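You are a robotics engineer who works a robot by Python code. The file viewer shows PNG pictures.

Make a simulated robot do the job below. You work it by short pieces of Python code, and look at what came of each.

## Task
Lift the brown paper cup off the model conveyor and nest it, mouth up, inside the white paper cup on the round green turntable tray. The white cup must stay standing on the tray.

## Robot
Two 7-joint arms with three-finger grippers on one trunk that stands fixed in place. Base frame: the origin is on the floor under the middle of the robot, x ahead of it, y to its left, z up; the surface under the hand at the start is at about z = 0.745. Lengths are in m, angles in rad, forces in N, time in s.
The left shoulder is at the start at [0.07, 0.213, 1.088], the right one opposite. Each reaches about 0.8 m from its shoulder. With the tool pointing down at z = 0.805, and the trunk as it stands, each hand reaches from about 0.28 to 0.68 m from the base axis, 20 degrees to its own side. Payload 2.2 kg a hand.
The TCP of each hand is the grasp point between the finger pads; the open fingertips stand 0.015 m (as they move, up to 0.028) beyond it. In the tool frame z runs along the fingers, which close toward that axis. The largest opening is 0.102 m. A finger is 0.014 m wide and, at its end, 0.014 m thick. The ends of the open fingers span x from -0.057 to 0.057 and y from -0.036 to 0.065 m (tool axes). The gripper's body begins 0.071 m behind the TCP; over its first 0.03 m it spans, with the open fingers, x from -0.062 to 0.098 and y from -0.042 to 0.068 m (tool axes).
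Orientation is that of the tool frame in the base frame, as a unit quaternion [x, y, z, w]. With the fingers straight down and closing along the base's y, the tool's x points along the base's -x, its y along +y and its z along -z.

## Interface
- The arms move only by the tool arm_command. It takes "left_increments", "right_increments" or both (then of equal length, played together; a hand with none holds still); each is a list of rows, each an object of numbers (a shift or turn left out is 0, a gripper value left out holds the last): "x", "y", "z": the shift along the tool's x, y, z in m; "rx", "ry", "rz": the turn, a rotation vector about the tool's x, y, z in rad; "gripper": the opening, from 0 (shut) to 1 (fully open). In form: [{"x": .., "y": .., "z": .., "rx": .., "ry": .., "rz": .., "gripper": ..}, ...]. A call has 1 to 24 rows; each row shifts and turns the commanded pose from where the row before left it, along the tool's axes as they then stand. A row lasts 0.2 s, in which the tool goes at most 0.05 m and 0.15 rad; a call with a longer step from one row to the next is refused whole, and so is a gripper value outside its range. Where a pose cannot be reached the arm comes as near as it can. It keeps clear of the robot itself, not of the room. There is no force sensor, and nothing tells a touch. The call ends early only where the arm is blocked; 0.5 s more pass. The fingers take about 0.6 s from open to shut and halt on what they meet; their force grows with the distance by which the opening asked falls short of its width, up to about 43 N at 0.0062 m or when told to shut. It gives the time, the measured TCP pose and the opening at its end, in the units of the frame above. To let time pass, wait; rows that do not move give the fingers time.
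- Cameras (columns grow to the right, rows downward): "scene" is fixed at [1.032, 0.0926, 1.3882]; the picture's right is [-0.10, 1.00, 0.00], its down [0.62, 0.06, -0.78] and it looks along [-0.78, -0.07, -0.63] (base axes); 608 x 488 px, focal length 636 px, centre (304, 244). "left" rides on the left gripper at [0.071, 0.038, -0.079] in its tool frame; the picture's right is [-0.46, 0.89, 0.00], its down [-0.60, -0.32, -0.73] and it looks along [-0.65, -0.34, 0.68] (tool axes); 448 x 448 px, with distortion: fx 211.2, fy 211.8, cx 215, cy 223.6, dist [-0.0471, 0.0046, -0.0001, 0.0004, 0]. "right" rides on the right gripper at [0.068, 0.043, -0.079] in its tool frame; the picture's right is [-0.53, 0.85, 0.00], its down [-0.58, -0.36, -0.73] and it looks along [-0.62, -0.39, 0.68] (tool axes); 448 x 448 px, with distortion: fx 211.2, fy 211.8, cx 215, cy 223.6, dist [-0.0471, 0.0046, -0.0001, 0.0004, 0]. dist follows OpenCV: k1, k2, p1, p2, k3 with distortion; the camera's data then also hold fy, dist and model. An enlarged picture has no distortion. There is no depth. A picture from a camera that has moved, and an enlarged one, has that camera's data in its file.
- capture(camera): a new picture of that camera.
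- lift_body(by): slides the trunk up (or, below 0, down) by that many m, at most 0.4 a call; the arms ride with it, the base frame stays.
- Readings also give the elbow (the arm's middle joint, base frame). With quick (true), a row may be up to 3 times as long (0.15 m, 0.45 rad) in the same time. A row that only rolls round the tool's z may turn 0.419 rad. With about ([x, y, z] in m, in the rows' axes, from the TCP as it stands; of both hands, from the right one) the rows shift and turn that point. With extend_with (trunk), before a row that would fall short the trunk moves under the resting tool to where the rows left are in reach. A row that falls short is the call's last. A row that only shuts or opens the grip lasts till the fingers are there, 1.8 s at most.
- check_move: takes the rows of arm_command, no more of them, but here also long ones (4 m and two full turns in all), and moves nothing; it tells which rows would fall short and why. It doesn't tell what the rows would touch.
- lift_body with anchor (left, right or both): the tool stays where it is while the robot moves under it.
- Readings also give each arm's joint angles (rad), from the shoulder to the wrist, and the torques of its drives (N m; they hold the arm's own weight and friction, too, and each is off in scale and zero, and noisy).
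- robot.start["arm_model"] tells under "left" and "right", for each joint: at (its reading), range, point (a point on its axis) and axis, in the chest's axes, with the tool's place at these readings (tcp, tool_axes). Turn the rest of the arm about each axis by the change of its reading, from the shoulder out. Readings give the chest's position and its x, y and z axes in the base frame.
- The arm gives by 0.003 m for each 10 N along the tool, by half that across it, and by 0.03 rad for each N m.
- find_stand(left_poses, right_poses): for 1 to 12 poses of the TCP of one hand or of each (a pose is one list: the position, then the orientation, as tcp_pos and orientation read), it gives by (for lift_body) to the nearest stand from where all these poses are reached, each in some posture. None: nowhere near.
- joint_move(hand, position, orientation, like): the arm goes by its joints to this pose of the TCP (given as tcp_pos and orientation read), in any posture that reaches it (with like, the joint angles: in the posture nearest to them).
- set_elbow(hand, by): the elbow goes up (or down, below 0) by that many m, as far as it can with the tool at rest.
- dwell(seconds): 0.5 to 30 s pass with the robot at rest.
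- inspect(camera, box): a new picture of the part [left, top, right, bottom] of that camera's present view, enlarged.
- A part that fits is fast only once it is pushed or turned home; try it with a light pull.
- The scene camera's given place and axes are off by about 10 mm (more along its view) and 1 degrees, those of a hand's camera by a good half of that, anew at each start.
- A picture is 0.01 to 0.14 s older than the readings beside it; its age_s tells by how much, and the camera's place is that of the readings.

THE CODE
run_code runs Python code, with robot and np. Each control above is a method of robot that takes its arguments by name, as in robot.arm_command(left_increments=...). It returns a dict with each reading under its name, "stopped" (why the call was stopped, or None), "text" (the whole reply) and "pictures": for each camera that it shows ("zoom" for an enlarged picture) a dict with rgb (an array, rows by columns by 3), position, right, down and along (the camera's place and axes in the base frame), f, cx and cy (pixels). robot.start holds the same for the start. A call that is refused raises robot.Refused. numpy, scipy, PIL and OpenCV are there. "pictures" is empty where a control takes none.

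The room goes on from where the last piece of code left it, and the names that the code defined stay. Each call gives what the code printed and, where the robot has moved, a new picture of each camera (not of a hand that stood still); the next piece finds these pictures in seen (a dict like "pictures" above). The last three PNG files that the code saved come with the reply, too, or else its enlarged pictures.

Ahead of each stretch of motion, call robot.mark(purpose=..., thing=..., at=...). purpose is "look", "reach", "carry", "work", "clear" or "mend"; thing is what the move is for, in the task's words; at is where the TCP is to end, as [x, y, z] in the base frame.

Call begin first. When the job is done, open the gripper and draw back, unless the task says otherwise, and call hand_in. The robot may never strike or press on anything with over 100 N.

Request:
begin()

```text
The code runs in /workdir/runs/start0.
time_s: 0.0
left_tcp_pos: [0.5417, 0.2422, 1.0881]
left_orientation: [-0.001, 1.0, 0.0, 0.001]
left_grip_width: 0.1
left_joint angles: [1.911, 0.599, -1.403, 1.145, -1.449, 2.011, -2.541]
left_joint torques: [13.75, -2.95, 5.35, 0.35, -0.25, 0.06, 0.3]
left_elbow: [0.3209, 0.3611, 1.181]
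right_tcp_pos: [0.4852, -0.1661, 1.1666]
right_orientation: [0.0, 1.0, 0.0, 0.0]
right_grip_width: 0.0997
right_joint angles: [2.194, 0.483, -1.587, 1.208, -1.124, 2.011, -2.321]
right_joint torques: [10.5, -0.76, 7.06, -3.29, 0.11, -0.04, -0.06]
right_elbow: [0.2977, -0.3289, 1.2511]
trunk travel left (down, up): [-0.625, 0.315]
chest position: [0.0004, -0.0, 1.0878]
chest axes: [[1.0, 0.0004, 0.0], [-0.0004, 1.0, 0.0], [0.0, 0.0, 1.0]]
at 0 s; pictures: scene, right, left
```

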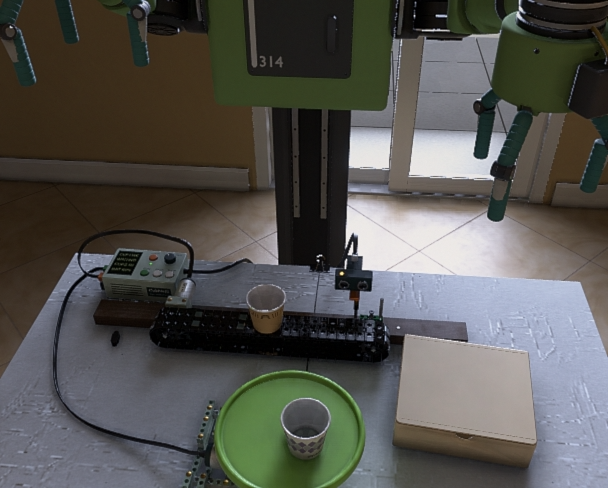

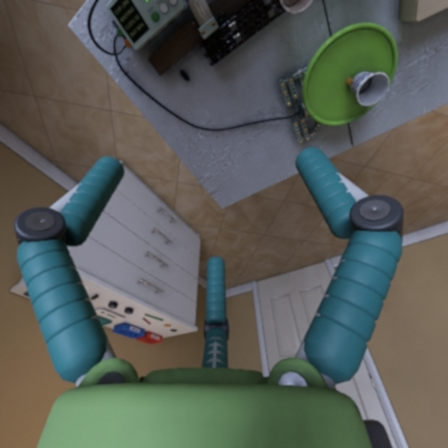

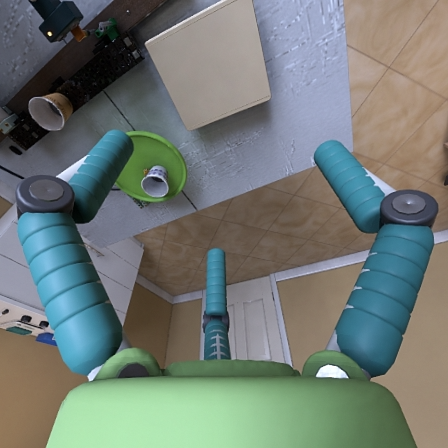

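```python
from PIL import Image
import time
print({k:(v if k not in('pictures',) else None) for k,v in robot.start.items() if k!='text'})
for c,p in robot.start['pictures'].items():
    print(c,{k:v for k,v in p.items() if k!='rgb'})
r=robot.inspect(camera='scene',box=[200,240,400,400]); Image.fromarray(r['pictures']['zoom']['rgb']).save('a.png')
print(r['text'])
r=robot.inspect(camera='scene',box=[190,340,390,488]); Image.fromarray(r['pictures']['zoom']['rgb']).save('b.png')
r=robot.inspect(camera='scene',box=[70,220,230,360]); Image.fromarray(r['pictures']['zoom']['rgb']).save('c.png')
print(r['text'])
```

```text
{'stopped': None, 'time_s': 0.0, 'left_tcp_pos': [0.5417, 0.2422, 1.0881], 'left_orientation': [-0.001, 1.0, 0.0, 0.001], 'left_grip_width': 0.1, 'left_joint angles': [1.911, 0.599, -1.403, 1.145, -1.449, 2.011, -2.541], 'left_joint torques': [13.75, -2.95, 5.35, 0.35, -0.25, 0.06, 0.3], 'left_elbow': [0.3209, 0.3611, 1.181], 'right_tcp_pos': [0.4852, -0.1661, 1.1666], 'right_orientation': [0.0, 1.0, 0.0, 0.0], 'right_grip_width': 0.0997, 'right_joint angles': [2.194, 0.483, -1.587, 1.208, -1.124, 2.011, -2.321], 'right_joint torques': [10.5, -0.76, 7.06, -3.29, 0.11, -0.04, -0.06], 'right_elbow': [0.2977, -0.3289, 1.2511], 'trunk travel left (down, up)': [-0.625, 0.315], 'chest position': [0.0004, -0.0, 1.0878], 'chest axes': [[1.0, 0.0004, 0.0], [-0.0004, 1.0, 0.0], [0.0, 0.0, 1.0]], 'pictures': None, 'arm_model': {'left': {'at': [1.91026, 0.59865, -1.40342, 1.14563, -1.44915, 2.00992, -2.5419], 'range': [[-1.15192, 2.96706], [-0.40143, 2.56563], [-2.56563, 2.56563], [0.03491, 2.51327], [-2.86234, 2.86234], [-2.00713, 2.00713], [-3.00197, 3.00197]], 'point': [[0.07, 0.1462, 0.0], [0.07, 0.2133, 0.0], [0.1405, 0.2643, 0.0249], [0.3184, 0.3598, 0.0928], [0.3999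, 0.3388, 0.1338], [0.5415, 0.2424, 0.2143], [0.5415, 0.2424, 0.1593]], 'axis': [[0.0, -1.0, 0.0], [-0.333, 0.0, 0.9429], [-0.7789, -0.5636, -0.2751], [0.4169, -0.1375, -0.8985], [-0.7481, 0.5096, -0.4251], [0.5631, 0.8264, -0.0003], [0.0003, 0.0002, 1.0]], 'slides': [False, False, False, False, False, False, False], 'tcp': [0.5414, 0.2423, 0.0008], 'tool_axes': [[-1.0, -0.0015, 0.0003], [-0.0015, 1.0, -0.0002], [-0.0003, -0.0002, -1.0]]}, 'right': {'at': [2.19458, 0.48433, -1.58703, 1.20724, -1.12399, 2.00992, -2.32164], 'range': [[-1.15192, 2.96706], [-0.40143, 2.56563], [-2.56563, 2.56563], [0.03491, 2.51327], [-2.86234, 2.86234], [-2.00713, 2.00713], [-3.00197, 3.00197]], 'point': [[0.07, -0.1462, 0.0], [0.07, -0.2133, 0.0], [0.135, -0.2554, 0.0468], [0.2978, -0.3283, 0.1634], [0.3681, -0.2909, 0.2125], [0.485, -0.1657, 0.2931], [0.485, -0.1657, 0.2381]], 'axis': [[0.0, -1.0, 0.0], [0.5841, 0.0, -0.8116], [0.7183, -0.4656, 0.517], [-0.578, 0.0143, 0.8159], [0.6174, 0.6615, 0.4258], [-0.731, 0.6824, -0.0002], [0.0006, 0.0003, -1.0]], 'slides': [False, False, False, False, False, False, False], 'tcp': [0.4851, -0.1656, 0.0796], 'tool_axes': [[-1.0, 0.0003, -0.0006], [0.0003, 1.0, 0.0003], [0.0006, 0.0003, -1.0]]}}}
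scene {'position': array([1.032 , 0.0926, 1.3882]), 'right': array([-0.0952,  0.9955,  0.    ]), 'down': array([ 0.6225,  0.0595, -0.7804]), 'along': array([-0.7768, -0.0743, -0.6253]), 'f': 636.1, 'cx': 304.0, 'cy': 244.0, 'age_s': 0.027}
right {'position': array([ 0.4172, -0.1222,  1.2448]), 'right': array([ 5.335e-01,  8.459e-01, -5.000e-04]), 'down': array([ 0.5765, -0.3632,  0.732 ]), 'along': array([ 0.619 , -0.3907, -0.6813]), 'f': 211.2, 'cx': 215.0, 'cy': 223.6, 'fy': 211.8, 'dist': array([-0.0471,  0.0046, -0.0001,  0.0004,  0.    ]), 'model': 'radial', 'age_s': 0.044}
left {'position': array([0.4705, 0.2795, 1.1672]), 'right': array([ 4.629e-01,  8.864e-01, -5.000e-04]), 'down': array([ 0.6052, -0.3155,  0.7309]), 'along': array([ 0.6477, -0.3387, -0.6825]), 'f': 211.2, 'cx': 215.0, 'cy': 223.6, 'fy': 211.8, 'dist': array([-0.0471,  0.0046, -0.0001,  0.0004,  0.    ]), 'model': 'radial', 'age_s': 0.021}
3.04 times; it has an f, cx and cy of its own
3.49 times; it has an f, cx and cy of its own
at 0 s; pictures: a.png, b.png, c.png
```

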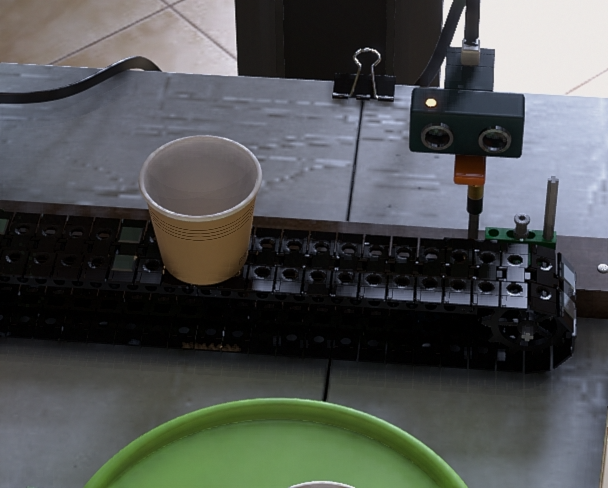

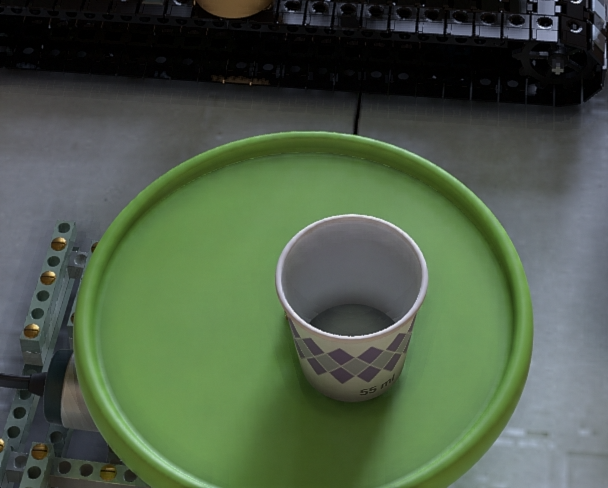

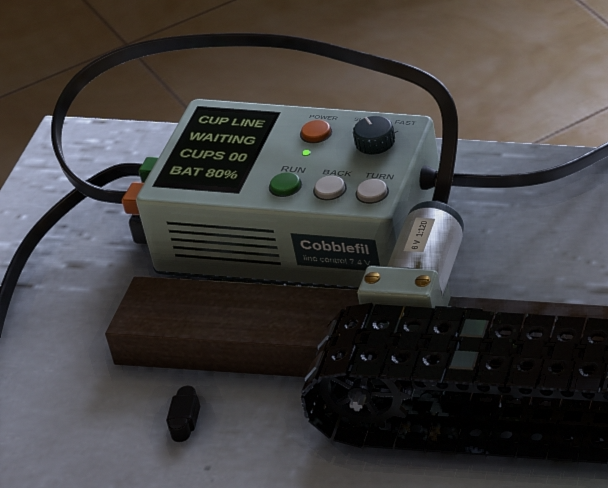

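```python
Z={}
def zoom(name,cam,box):
    r=robot.inspect(camera=cam,box=box); p=r['pictures']['zoom']; Z[name]=p
    Image.fromarray(p['rgb']).save(name+'.png'); print(name,p['rgb'].shape,{k:v for k,v in p.items() if k!='rgb'})
    return p
zoom('sb','scene',[226,270,306,345])
zoom('sw','scene',[262,385,352,470])
zoom('lb','left',[15,75,90,150])
```

```text
sb (488, 608, 3) {'position': array([1.032 , 0.0926, 1.3882]), 'right': array([-0.0952,  0.9955,  0.    ]), 'down': array([ 0.6225,  0.0595, -0.7804]), 'along': array([-0.7768, -0.0743, -0.6253]), 'f': 4138.9, 'cx': 551.3, 'cy': -169.2, 'age_s': 0.027}
sw (488, 608, 3) {'position': array([1.032 , 0.0926, 1.3882]), 'right': array([-0.0952,  0.9955,  0.    ]), 'down': array([ 0.6225,  0.0595, -0.7804]), 'along': array([-0.7768, -0.0743, -0.6253]), 'f': 3651.9, 'cx': 286.8, 'cy': -809.5, 'age_s': 0.027}
lb (448, 448, 3) {'position': array([0.4705, 0.2795, 1.1672]), 'right': array([ 4.629e-01,  8.864e-01, -5.000e-04]), 'down': array([ 0.6052, -0.3155,  0.7309]), 'along': array([ 0.6477, -0.3387, -0.6825]), 'f': 1101.9, 'cx': 1115.3, 'cy': 832.5, 'age_s': 0.021}
at 0 s; pictures: sb.png, sw.png, lb.png
```

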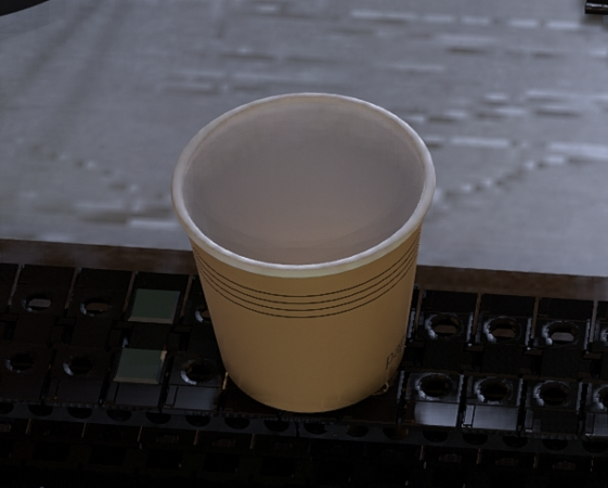

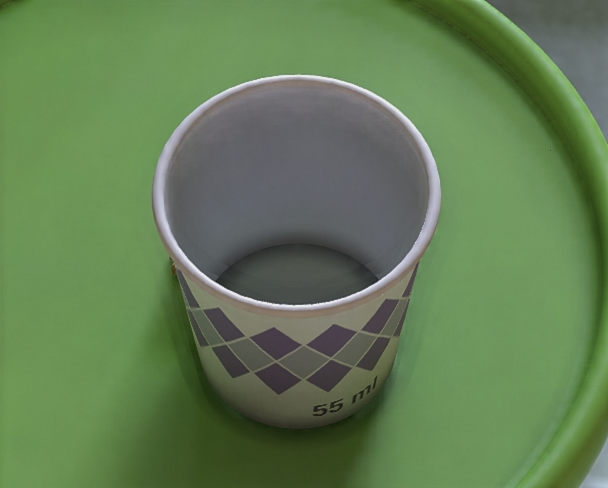

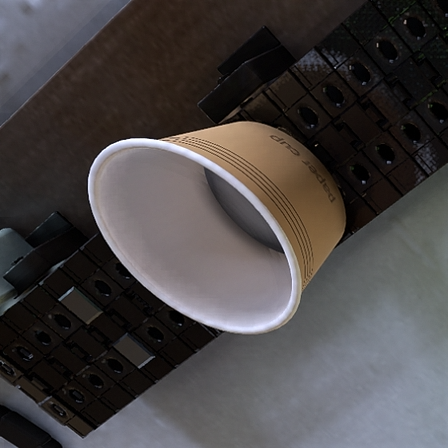

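```python
zoom('lw','left',[115,140,195,220])
zoom('rw','right',[330,50,410,130])
zoom('rb','right',[255,0,335,60])
```

```text
lw (448, 448, 3) {'position': array([0.4705, 0.2795, 1.1672]), 'right': array([ 4.629e-01,  8.864e-01, -5.000e-04]), 'down': array([ 0.6052, -0.3155,  0.7309]), 'along': array([ 0.6477, -0.3387, -0.6825]), 'f': 1155.8, 'cx': 557.3, 'cy': 466.0, 'age_s': 0.021}
rw (448, 448, 3) {'position': array([ 0.4172, -0.1222,  1.2448]), 'right': array([ 5.335e-01,  8.459e-01, -5.000e-04]), 'down': array([ 0.5765, -0.3632,  0.732 ]), 'along': array([ 0.619 , -0.3907, -0.6813]), 'f': 1035.7, 'cx': -576.7, 'cy': 913.0, 'age_s': 0.044}
rb (448, 448, 3) {'position': array([ 0.4172, -0.1222,  1.2448]), 'right': array([ 5.335e-01,  8.459e-01, -5.000e-04]), 'down': array([ 0.5765, -0.3632,  0.732 ]), 'along': array([ 0.619 , -0.3907, -0.6813]), 'f': 1087.8, 'cx': -211.9, 'cy': 1269.9, 'age_s': 0.044}
at 0 s; pictures: lw.png, rw.png, rb.png
```

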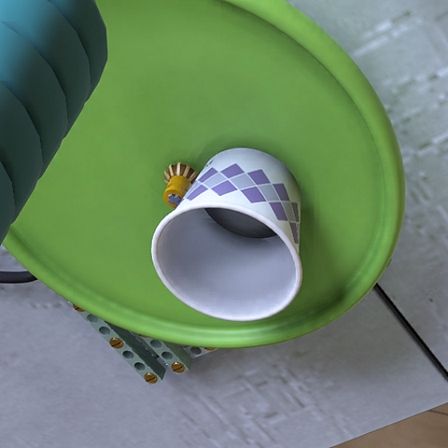

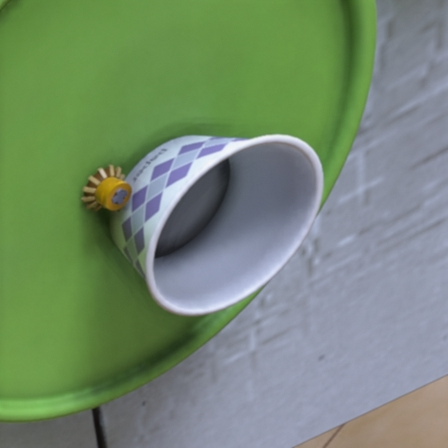

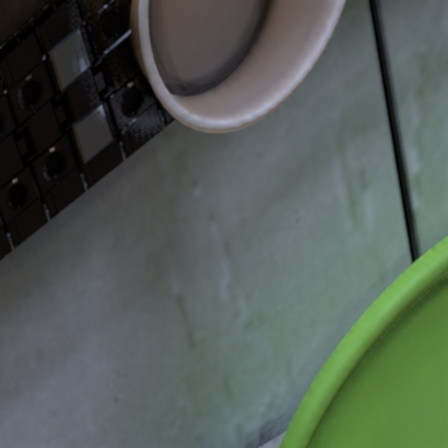

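```python
import cv2
from scipy.optimize import least_squares
from scipy.ndimage import map_coordinates, gaussian_filter
def proj(p,P):
    P=np.atleast_2d(P)-p['position']; z=P@p['along']
    x=P@p['right']/z; y=P@p['down']/z
    if 'dist' in p:
        k1,k2,p1,p2,k3=p['dist']; r2=x*x+y*y; f=1+k1*r2+k2*r2*r2+k3*r2**3
        x,y=x*f+2*p1*x*y+p2*(r2+2*x*x), y*f+p1*(r2+2*y*y)+2*p2*x*y
    return np.c_[p['cx']+p['f']*x,p['cy']+p.get('fy',p['f'])*y]
def ray(p,uv):
    uv=np.atleast_2d(np.array(uv,float))
    if 'dist' in p:
        K=np.array([[p['f'],0,p['cx']],[0,p['fy'],p['cy']],[0,0,1]])
        n=cv2.undistortPoints(uv.reshape(-1,1,2),K,np.array(p['dist'])).reshape(-1,2)
    else: n=(uv-[p['cx'],p['cy']])/p['f']
    d=n[:,:1]*p['right']+n[:,1:]*p['down']+p['along']
    return d/np.linalg.norm(d,axis=1,keepdims=True)
def onz(p,uv,z):
    d=ray(p,uv); return p['position']+d*((z-p['position'][2])/d[:,2:3])
def circfit(P):
    A=np.c_[2*P[:,0],2*P[:,1],np.ones(len(P))]; s=np.linalg.lstsq(A,(P[:,:2]**2).sum(1),rcond=None)[0]
    r=np.sqrt(s[2]+s[0]**2+s[1]**2); res=np.hypot(P[:,0]-s[0],P[:,1]-s[1])-r
    return s[0],s[1],r,res.std()
pts={'sb':[(171,192),(308,93),(436,177),(295,276),(200,129),(400,119),(410,237),(205,250)],
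'sw':[(152,198),(298,75),(441,190),(295,311),(190,113),(405,112),(405,271),(190,275)],
'lb':[(88,185),(135,138),(200,159),(260,205),(302,285),(250,334),(180,311),(118,258)],
'lw':[(151,248),(205,199),(265,218),(303,272),(250,321),(190,305)],
'rw':[(146,268),(170,205),(225,148),(280,134),(324,180),(300,248),(250,296),(188,315)],
'rb':[(131,20),(143,72),(175,118),(215,133),(270,108),(320,52)]}
for n in pts:
    for z in (0.80,0.82,0.84,0.86):
        print(n,z,np.round(circfit(onz(Z[n],pts[n],z)),4))
```

```text
sb 0.8 [ 4.211e-01 -1.700e-02  2.730e-02  1.000e-04]
sb 0.82 [ 4.419e-01 -1.330e-02  2.640e-02  1.000e-04]
sb 0.84 [ 4.627e-01 -9.600e-03  2.540e-02  1.000e-04]
sb 0.86 [ 4.835e-01 -5.800e-03  2.450e-02  1.000e-04]
sw 0.8 [6.065e-01 5.380e-02 2.750e-02 3.000e-04]
sw 0.82 [6.209e-01 5.510e-02 2.660e-02 3.000e-04]
sw 0.84 [6.354e-01 5.640e-02 2.560e-02 3.000e-04]
sw 0.86 [6.499e-01 5.770e-02 2.470e-02 3.000e-04]
lb 0.8 [ 4.494e-01 -3.120e-02  2.800e-02  4.000e-04]
lb 0.82 [ 4.505e-01 -1.430e-02  2.640e-02  4.000e-04]
lb 0.84 [4.517e-01 2.700e-03 2.490e-02 4.000e-04]
lb 0.86 [4.528e-01 1.960e-02 2.340e-02 3.000e-04]
lw 0.8 [6.56e-01 3.65e-02 2.90e-02 5.00e-04]
lw 0.82 [6.459e-01 4.980e-02 2.740e-02 5.000e-04]
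lw 0.84 [6.358e-01 6.300e-02 2.590e-02 4.000e-04]
lw 0.86 [6.257e-01 7.620e-02 2.430e-02 4.000e-04]
rw 0.8 [6.675e-01 7.270e-02 2.880e-02 5.000e-04]
rw 0.82 [6.562e-01 6.400e-02 2.750e-02 4.000e-04]
rw 0.84 [6.45e-01 5.52e-02 2.62e-02 4.00e-04]
rw 0.86 [6.337e-01 4.640e-02 2.490e-02 4.000e-04]
rb 0.8 [ 4.616e-01 -8.800e-03  2.860e-02  3.000e-04]
rb 0.82 [ 4.596e-01 -1.390e-02  2.730e-02  3.000e-04]
rb 0.84 [ 4.576e-01 -1.900e-02  2.610e-02  2.000e-04]
rb 0.86 [ 4.556e-01 -2.410e-02  2.480e-02  2.000e-04]
at 0 s; pictures: none, as the robot has not moved
```

```python
from scipy.spatial.transform import Rotation as Rot
def tri(obs):
    A=np.zeros((3,3));b=np.zeros(3)
    for p,uv in obs:
        d=ray(p,uv)[0];M=np.eye(3)-np.outer(d,d);A+=M;b+=M@p['position']
    X=np.linalg.solve(A,b); return X,[np.round(proj(p,X)[0]-uv,1) for p,uv in obs]
S=robot.start['pictures']
print('led',tri([(S['scene'],(341.5,273.5)),(S['left'],(50,33))]))
print('hub top',tri([(Z['lw'],(174,200)),(Z['rw'],(119,196))]))
print('hub base',tri([(Z['lw'],(180,177)),(Z['rw'],(104,188))]))
zoom('hand','scene',[450,60,608,230])
zoom('mast','scene',[300,220,400,330])
zoom('lmast','left',[0,0,150,110])
q=[0,1,0,0]
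for h in('left','right'):
    print(h,robot.find_stand(**{h+'_poses':[[0.452,-0.013,0.84]+q,[0.452,-0.013,0.92]+q,[0.64,0.058,0.92]+q,[0.64,0.058,0.855]+q]})['text'])
```

```text
led (array([0.38891653, 0.08336367, 0.82153441]), [array([1.2, 1.3]), array([-2.1,  0.1])])
hub top (array([0.62784054, 0.03733196, 0.80170978]), [array([ 5.5, 11.3]), array([ -2.6, -13.3])])
hub base (array([0.62732569, 0.03756801, 0.78890211]), [array([ 6.6, 13.6]), array([ -3.1, -16. ])])
hand (488, 608, 3) {'position': array([1.032 , 0.0926, 1.3882]), 'right': array([-0.0952,  0.9955,  0.    ]), 'down': array([ 0.6225,  0.0595, -0.7804]), 'along': array([-0.7768, -0.0743, -0.6253]), 'f': 1826.0, 'cx': -264.7, 'cy': 528.2, 'age_s': 0.027}
mast (488, 608, 3) {'position': array([1.032 , 0.0926, 1.3882]), 'right': array([-0.0952,  0.9955,  0.    ]), 'down': array([ 0.6225,  0.0595, -0.7804]), 'along': array([-0.7768, -0.0743, -0.6253]), 'f': 2822.0, 'cx': 99.9, 'cy': 106.5, 'age_s': 0.027}
lmast (448, 448, 3) {'position': array([0.4705, 0.2795, 1.1672]), 'right': array([ 4.629e-01,  8.864e-01, -5.000e-04]), 'down': array([ 0.6052, -0.3155,  0.7309]), 'along': array([ 0.6477, -0.3387, -0.6825]), 'f': 553.9, 'cx': 621.7, 'cy': 683.1, 'age_s': 0.021}
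left by: None
right by: None
at 0 s; pictures: scene, hand.png, mast.png, lmast.png
```

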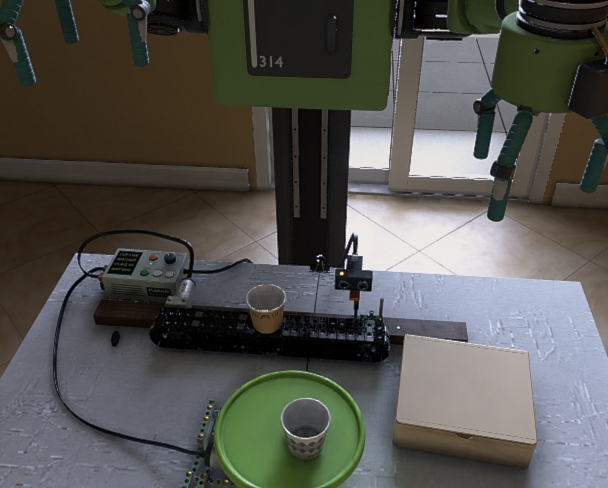

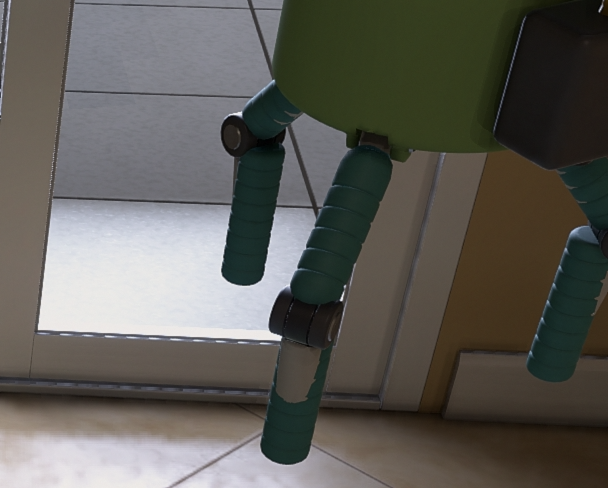

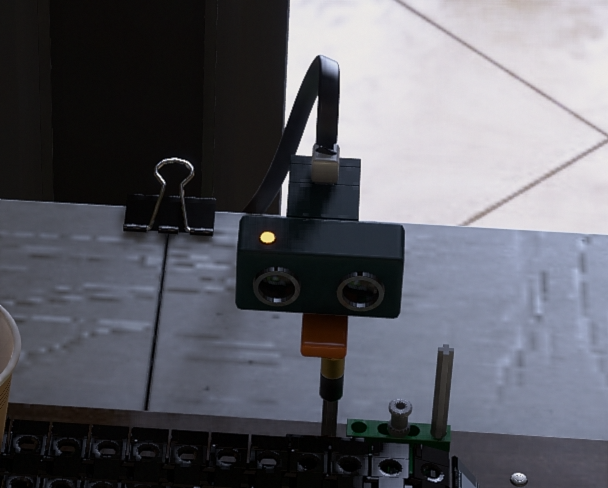

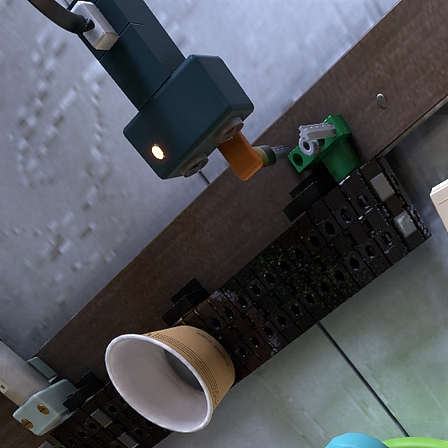

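```python
for h in('left','right'):
    for P in ([0.452,-0.013,0.84],[0.452,-0.013,0.92],[0.64,0.058,0.92],[0.64,0.058,0.855]):
        print(h,P,robot.find_stand(**{h+'_poses':[P+q]})['text'])
def rows_to(p0,R0,targets):
    rows=[];p=np.array(p0,float);R=R0
    for t in targets:
        P,Rt=np.array(t[0],float),t[1]
        d=R.inv().apply(P-p); rv=(R.inv()*Rt).as_rotvec()
        row=dict(x=float(d[0]),y=float(d[1]),z=float(d[2]),rx=float(rv[0]),ry=float(rv[1]),rz=float(rv[2]))
        if len(t)>2 and t[2] is not None: row['gripper']=float(t[2])
        rows.append(row);p=P;R=Rt
    return rows
Rd=Rot.from_quat(q)
st=robot.start
rows=rows_to(st['left_tcp_pos'],Rot.from_quat(st['left_orientation']),[([0.452,-0.013,0.92],Rd),([0.452,-0.013,0.84],Rd),([0.452,-0.013,0.92],Rd),([0.64,0.058,0.92],Rd),([0.64,0.058,0.855],Rd)])
print(robot.check_move(left_increments=rows)['text'])
```

```text
left [0.452, -0.013, 0.84] by: 0.0
left [0.452, -0.013, 0.92] by: 0.0
left [0.64, 0.058, 0.92] by: None
left [0.64, 0.058, 0.855] by: None
right [0.452, -0.013, 0.84] by: 0.0
right [0.452, -0.013, 0.92] by: 0.0
right [0.64, 0.058, 0.92] by: None
right [0.64, 0.058, 0.855] by: None
left hand would fall short: row 4, 5 (row 4: the arm is stretched; short by 0.01 m and 0.0 rad; no clear posture reaches the last pose from here; it does with the tool turned by [0.0, -0.262, 0.0] rad about the base axes; with extend_with the robot looks for a place from which the rows are in reach)
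at 0 s; pictures: scene
```

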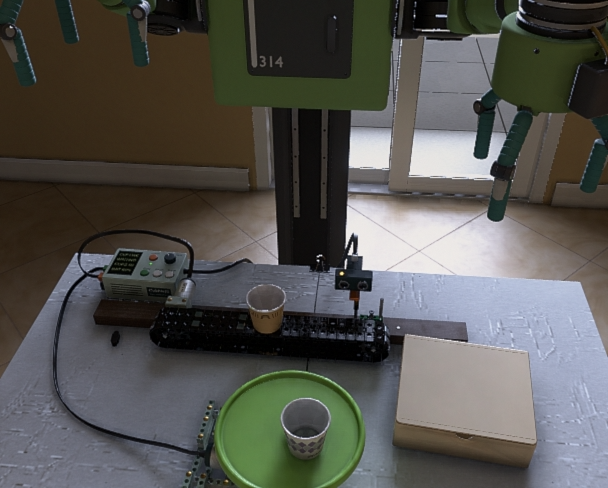

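```python
az=np.radians(-22); th=0.12
u=np.array([np.cos(az),np.sin(az),0]); 
Rg=Rot.from_rotvec(th*np.cross([0,0,-1],u))*Rd
print(Rg.apply([0,0,1]),Rg.as_quat())
for W in ([0.64,0.058],[0.647,0.055]):
    rows=rows_to(st['left_tcp_pos'],Rot.from_quat(st['left_orientation']),[([0.446,-0.011,0.90],Rg),([0.45,-0.013,0.84],Rg),([0.45,-0.013,0.92],Rg),(W+[0.92],Rg),(W+[0.855],Rg)])
    print(robot.check_move(left_increments=rows)['text'])
for n,z0,c in (('sb',0.825,None),('sw',0.835,None)):
    cx,cy,r,_=circfit(onz(Z[n],pts[n],z0))
    b={'sb':[(232,381),(250,397),(280,409),(310,412),(345,406),(375,393)],'sw':[(215,392),(245,418),(295,429),(340,420),(378,392)]}[n]
    for h in (0.045,0.05,0.055):
        print(n,round(cx,4),round(cy,4),round(r,4),h,np.round(circfit(onz(Z[n],b,z0-h)),4))
```

```text
[ 0.11099523 -0.04484498 -0.99280864] [ 0.          0.99820054 -0.02246291  0.05559766]
every row is in reach
every row is in reach
sb 0.4471 -0.0124 0.0261 0.045 [ 4.472e-01 -1.220e-02  1.900e-02  1.000e-04]
sb 0.4471 -0.0124 0.0261 0.05 [ 4.424e-01 -1.300e-02  1.910e-02  1.000e-04]
sb 0.4471 -0.0124 0.0261 0.055 [ 4.376e-01 -1.390e-02  1.930e-02  1.000e-04]
sw 0.6318 0.0561 0.0259 0.045 [6.331e-01 5.620e-02 1.860e-02 1.000e-04]
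sw 0.6318 0.0561 0.0259 0.05 [6.298e-01 5.590e-02 1.880e-02 1.000e-04]
sw 0.6318 0.0561 0.0259 0.055 [6.265e-01 5.550e-02 1.900e-02 1.000e-04]
at 0 s; pictures: scene
```

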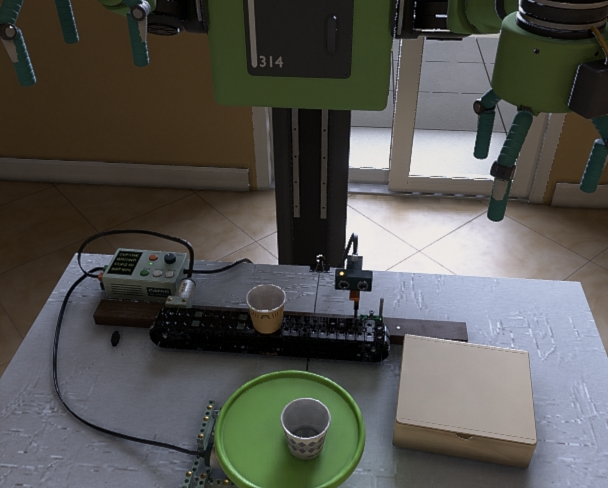

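```python
# keep start views for later calibration
def zq(name,cam,box):
    p=robot.inspect(camera=cam,box=box)['pictures']['zoom']; Z[name]=p; return p
for i,b in enumerate([[0,0,112,112],[0,90,112,202],[100,0,212,112],[100,120,212,232],[190,0,302,112],[290,120,402,232],[170,230,260,320]]):
    zq('L0_%d'%i,'left',b)
from scipy.spatial.transform import Slerp
state={'p':np.array(st['left_tcp_pos']),'R':Rot.from_quat(st['left_orientation']),'g':1.0}
def smooth(n): 
    t=np.arange(1,n+1)/n; return 0.5-0.5*np.cos(np.pi*t)
def bez(C,s):
    C=[np.array(c,float) for c in C]
    while len(C)>1: C=[a*(1-s)+b*s for a,b in zip(C[:-1],C[1:])]
    return C[0]
def path(ctrl,n,R=None,g=None):
    R=state['R'] if R is None else R
    C=[state['p']]+list(ctrl); ss=np.linspace(0,1,400); PP=np.array([bez(C,s) for s in ss])
    L=np.r_[0,np.cumsum(np.linalg.norm(np.diff(PP,axis=0),axis=1))]
    sl=Slerp([0,1],Rot.concatenate([state['R'],R])); T=[]
    for s in smooth(n):
        T.append((bez(C,np.interp(s*L[-1],L,ss)),sl(min(s,1.0)),None if g is None else state['g']+(g-state['g'])*s))
    return T
def go(T):
    rows=rows_to(state['p'],state['R'],T)
    r=robot.arm_command(left_increments=rows)
    state['p']=np.array(T[-1][0]);state['R']=T[-1][1]
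    gs=[t[2] for t in T if len(t)>2 and t[2] is not None]
    if gs: state['g']=gs[-1]
    print(r['stopped'],r['time_s'],r['left_tcp_pos'],r['left_orientation'],r['left_grip_width'],r['left_joint angles'],r['chest position'] if 'chest position' in r else '')
    return r
ax=Rg.apply([0,0,1])
pre=np.array([0.452,-0.013,0.825])-ax*0.07
T=path([pre+[0.0,0.06,0.10],pre],13,Rg,0.74)
print(robot.check_move(left_increments=rows_to(state['p'],state['R'],T))['text'])
robot.mark(purpose='reach',thing='brown paper cup',at=[float(v) for v in pre])
r1=go(T); print(pre)
```

```text
every row is in reach
None 3.4 [0.4423, -0.0096, 0.8928] [0.0, 0.998, -0.022, 0.055] 0.0732 [1.773, 0.284, -1.751, 1.782, -1.511, 1.36, -1.655] [-0.0003, -0.0004, 1.0896]
[ 0.44423033 -0.00986085  0.8944966 ]
at 3 s; pictures: scene, left, 034_zoom.png, 035_zoom.png, 036_zoom.png
```

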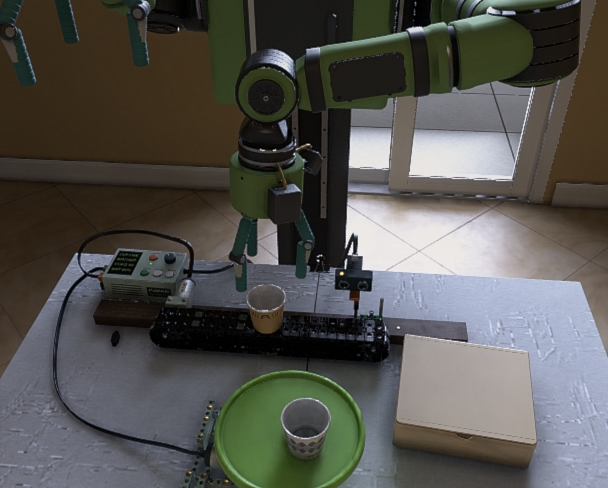

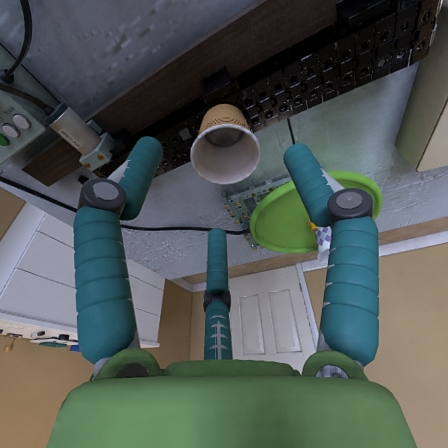

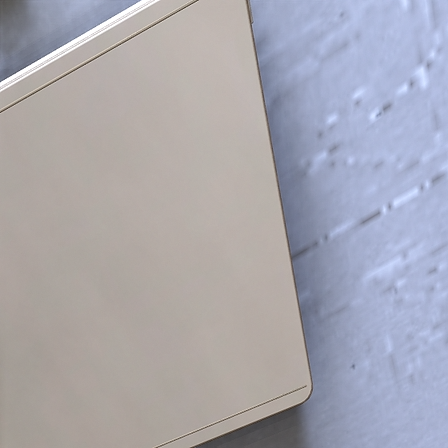

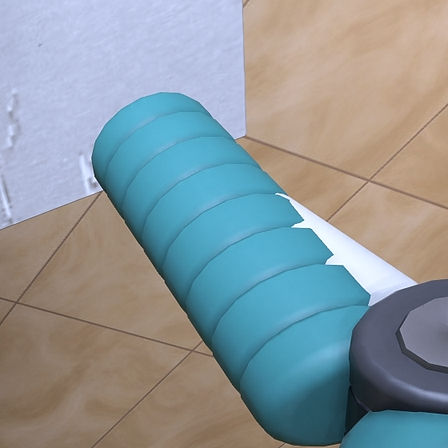

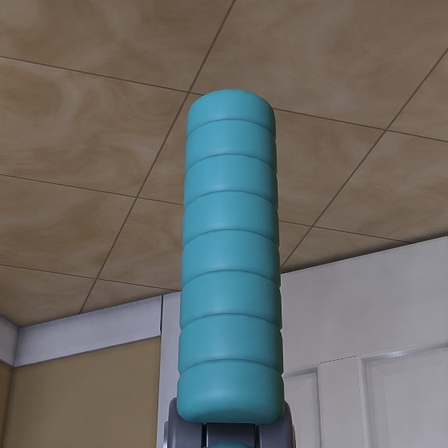

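```python
print(r1['text'])
V1=dict(seen)
zoom('lb1','left',[175,95,275,195])
zoom('s1','scene',[215,225,335,340])
zoom('lf1','left',[110,100,340,330])
for i,b in enumerate([[100,120,200,220],[260,120,360,220],[170,220,260,310],[280,190,360,270],[40,80,150,190],[210,170,300,260]]):
    zq('L1_%d'%i,'left',b)
```

```text
time_s: 3.4
left_tcp_pos: [0.4423, -0.0096, 0.8928]
left_orientation: [0.0, 0.998, -0.022, 0.055]
left_grip_width: 0.0732
left_joint angles: [1.773, 0.284, -1.751, 1.782, -1.511, 1.36, -1.655]
left_joint torques: [12.07, -1.0, 6.63, -1.21, -0.3, -0.07, 0.36]
left_elbow: [0.359, 0.2714, 1.145]
right_tcp_pos: [0.4852, -0.1662, 1.1666]
right_orientation: [0.0, 1.0, 0.0, 0.0]
right_grip_width: 0.0997
right_joint angles: [2.19, 0.489, -1.588, 1.216, -1.124, 2.004, -2.318]
right_joint torques: [10.63, -0.78, 7.23, -3.48, 0.13, -0.01, -0.08]
right_elbow: [0.2969, -0.3298, 1.2471]
left joints allow a turn about the tool's z of: [1.222, -4.712]
trunk travel left (down, up): [-0.625, 0.315]
chest position: [-0.0003, -0.0004, 1.0896]
chest axes: [[1.0, 0.0, -0.0001], [0.0, 1.0, 0.0001], [0.0001, -0.0001, 1.0]]
lb1 (448, 448, 3) {'position': array([0.3628, 0.0307, 0.9606]), 'right': array([0.4631, 0.8862, 0.011 ]), 'down': array([ 0.5204, -0.282 ,  0.806 ]), 'along': array([ 0.7175, -0.3675, -0.5918]), 'f': 924.6, 'cx': 179.3, 'cy': 572.9, 'age_s': 0.035}
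s1 (488, 608, 3) {'position': array([1.032 , 0.0926, 1.3882]), 'right': array([-0.0952,  0.9955,  0.    ]), 'down': array([ 0.6225,  0.0595, -0.7804]), 'along': array([-0.7768, -0.0743, -0.6253]), 'f': 2699.3, 'cx': 427.1, 'cy': 80.6, 'age_s': 0.041}
lf1 (448, 448, 3) {'position': array([0.3628, 0.0307, 0.9606]), 'right': array([0.4631, 0.8862, 0.011 ]), 'down': array([ 0.5204, -0.282 ,  0.806 ]), 'along': array([ 0.7175, -0.3675, -0.5918]), 'f': 399.1, 'cx': 204.1, 'cy': 241.0, 'age_s': 0.035}
at 3 s; pictures: lb1.png, s1.png, lf1.png
```

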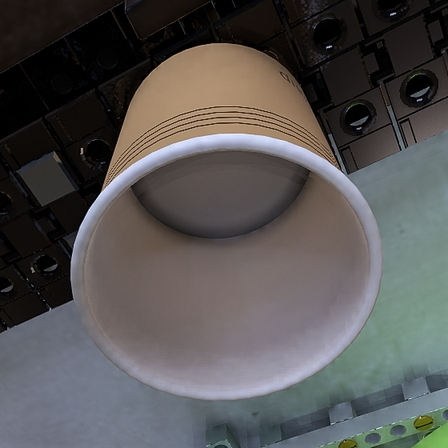

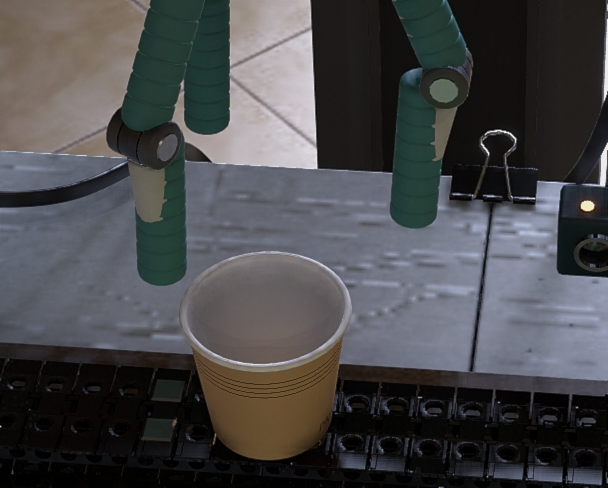

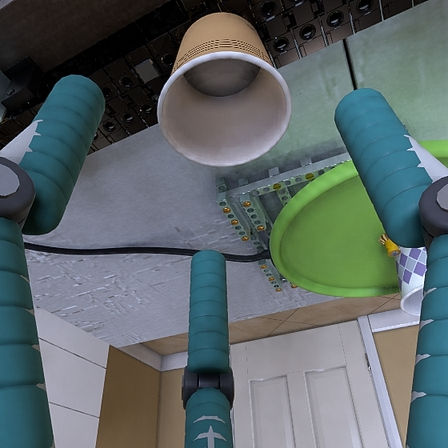

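```python
def pose_of(r,h='left'): return np.array(r[h+'_tcp_pos']),Rot.from_quat(r[h+'_orientation'])
# nominal mount from camera data
def camR(p): 
    M=np.c_[p['right'],p['down'],p['along']]; U,_,Vt=np.linalg.svd(M); return U@Vt
for r,p in((st,S['left']),(r1,Z['lb1'])):
    P,R=pose_of(r); print(R.inv().apply(p['position']-P),np.round(R.inv().as_matrix()@camR(p),4).T)
def edge_refine(p,seed,n=72,w=4,sig=0.8,keep=None):
    el=cv2.fitEllipse(np.array(seed,np.float32)); (cx,cy),(A,B),an=el; an=np.radians(an)
    t=np.linspace(0,2*np.pi,n,endpoint=False); c,s=np.cos(an),np.sin(an)
    Rm=np.array([[c,-s],[s,c]]); E=np.c_[A/2*np.cos(t),B/2*np.sin(t)]@Rm.T+[cx,cy]
    N=np.c_[np.cos(t)/A,np.sin(t)/B]@Rm.T; N/=np.linalg.norm(N,axis=1,keepdims=True)
    im=gaussian_filter(p['rgb'].astype(float),(sig,sig,0)); o=np.arange(-w,w+.01,0.25); out=[]
    H,W=im.shape[:2]
    for e,nn in zip(E,N):
        Q=e+o[:,None]*nn
        if Q.min()<1 or Q[:,0].max()>W-2 or Q[:,1].max()>H-2: continue
        v=np.stack([map_coordinates(im[...,k],[Q[:,1],Q[:,0]],order=1) for k in range(3)],1)
        g=np.linalg.norm(np.gradient(v,axis=0),axis=1); i=g.argmax()
        if 0<i<len(o)-1 and g[i]>1.0: out.append(Q[i]+0.5)
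    return np.array(out)
pts['lb1']=[(71,275),(115,177),(225,134),(335,168),(382,262),(340,355),(230,400),(115,365)]
pts['s1']=[(179,315),(268,251),(352,305),(260,370),(198,275),(329,268),(335,345),(201,354)]
E={}
for n in pts:
    E[n]=edge_refine(Z[n],pts[n]) if n!='rb' else np.array(pts[n],float)
    print(n,len(E[n]))
def show(names,file,D,scale=1):
    ims=[]
    for n in names:
        im=Z[n]['rgb'].copy()
        for a in D[n]: cv2.circle(im,(int(a[0]),int(a[1])),1,(255,0,0),-1)
        c=np.zeros((488,608,3),np.uint8); c[:im.shape[0],:im.shape[1]]=im; ims.append(c)
    while len(ims)%3: ims.append(np.zeros((488,608,3),np.uint8))
    Image.fromarray(np.vstack([np.hstack(ims[i:i+3]) for i in range(0,len(ims),3)])).save(file)
show(['sb','sw','lb','lw','rw','lb1'],'e.png',E)
def teal(p):
    hsv=cv2.cvtColor(cv2.GaussianBlur(p['rgb'],(3,3),0.7),cv2.COLOR_RGB2HSV)
    m=((hsv[...,0]>72)&(hsv[...,0]<103)&(hsv[...,1]>75)&(hsv[...,2]>18)).astype(np.uint8)
    m=cv2.morphologyEx(m,cv2.MORPH_OPEN,np.ones((5,5),np.uint8)); m=cv2.morphologyEx(m,cv2.MORPH_CLOSE,np.ones((5,5),np.uint8))
    cs,_=cv2.findContours(m,cv2.RETR_EXTERNAL,cv2.CHAIN_APPROX_NONE)
    return np.vstack([c[:,0] for c in cs if len(c)>150]).astype(float)+0.5
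F={n:teal(Z[n])[::4] for n in ['L1_0','L1_1','L1_2','s1','L0_5','L0_6','hand','L0_1','L0_3']}
show(list(F),'f.png',F)
```

```text
[ 0.07096692  0.03744217 -0.07924217] [[-0.4647  0.8855  0.0015]
 [-0.606  -0.3168 -0.7297]
 [-0.6457 -0.34    0.6838]]
[ 0.07147451  0.0370898  -0.07782623] [[-0.4637  0.886   0.001 ]
 [-0.6051 -0.3159 -0.7308]
 [-0.6472 -0.3394  0.6826]]
sb 68
sw 71
lb 70
lw 56
rw 58
rb 6
lb1 71
s1 62
at 3 s; pictures: e.png, f.png
```

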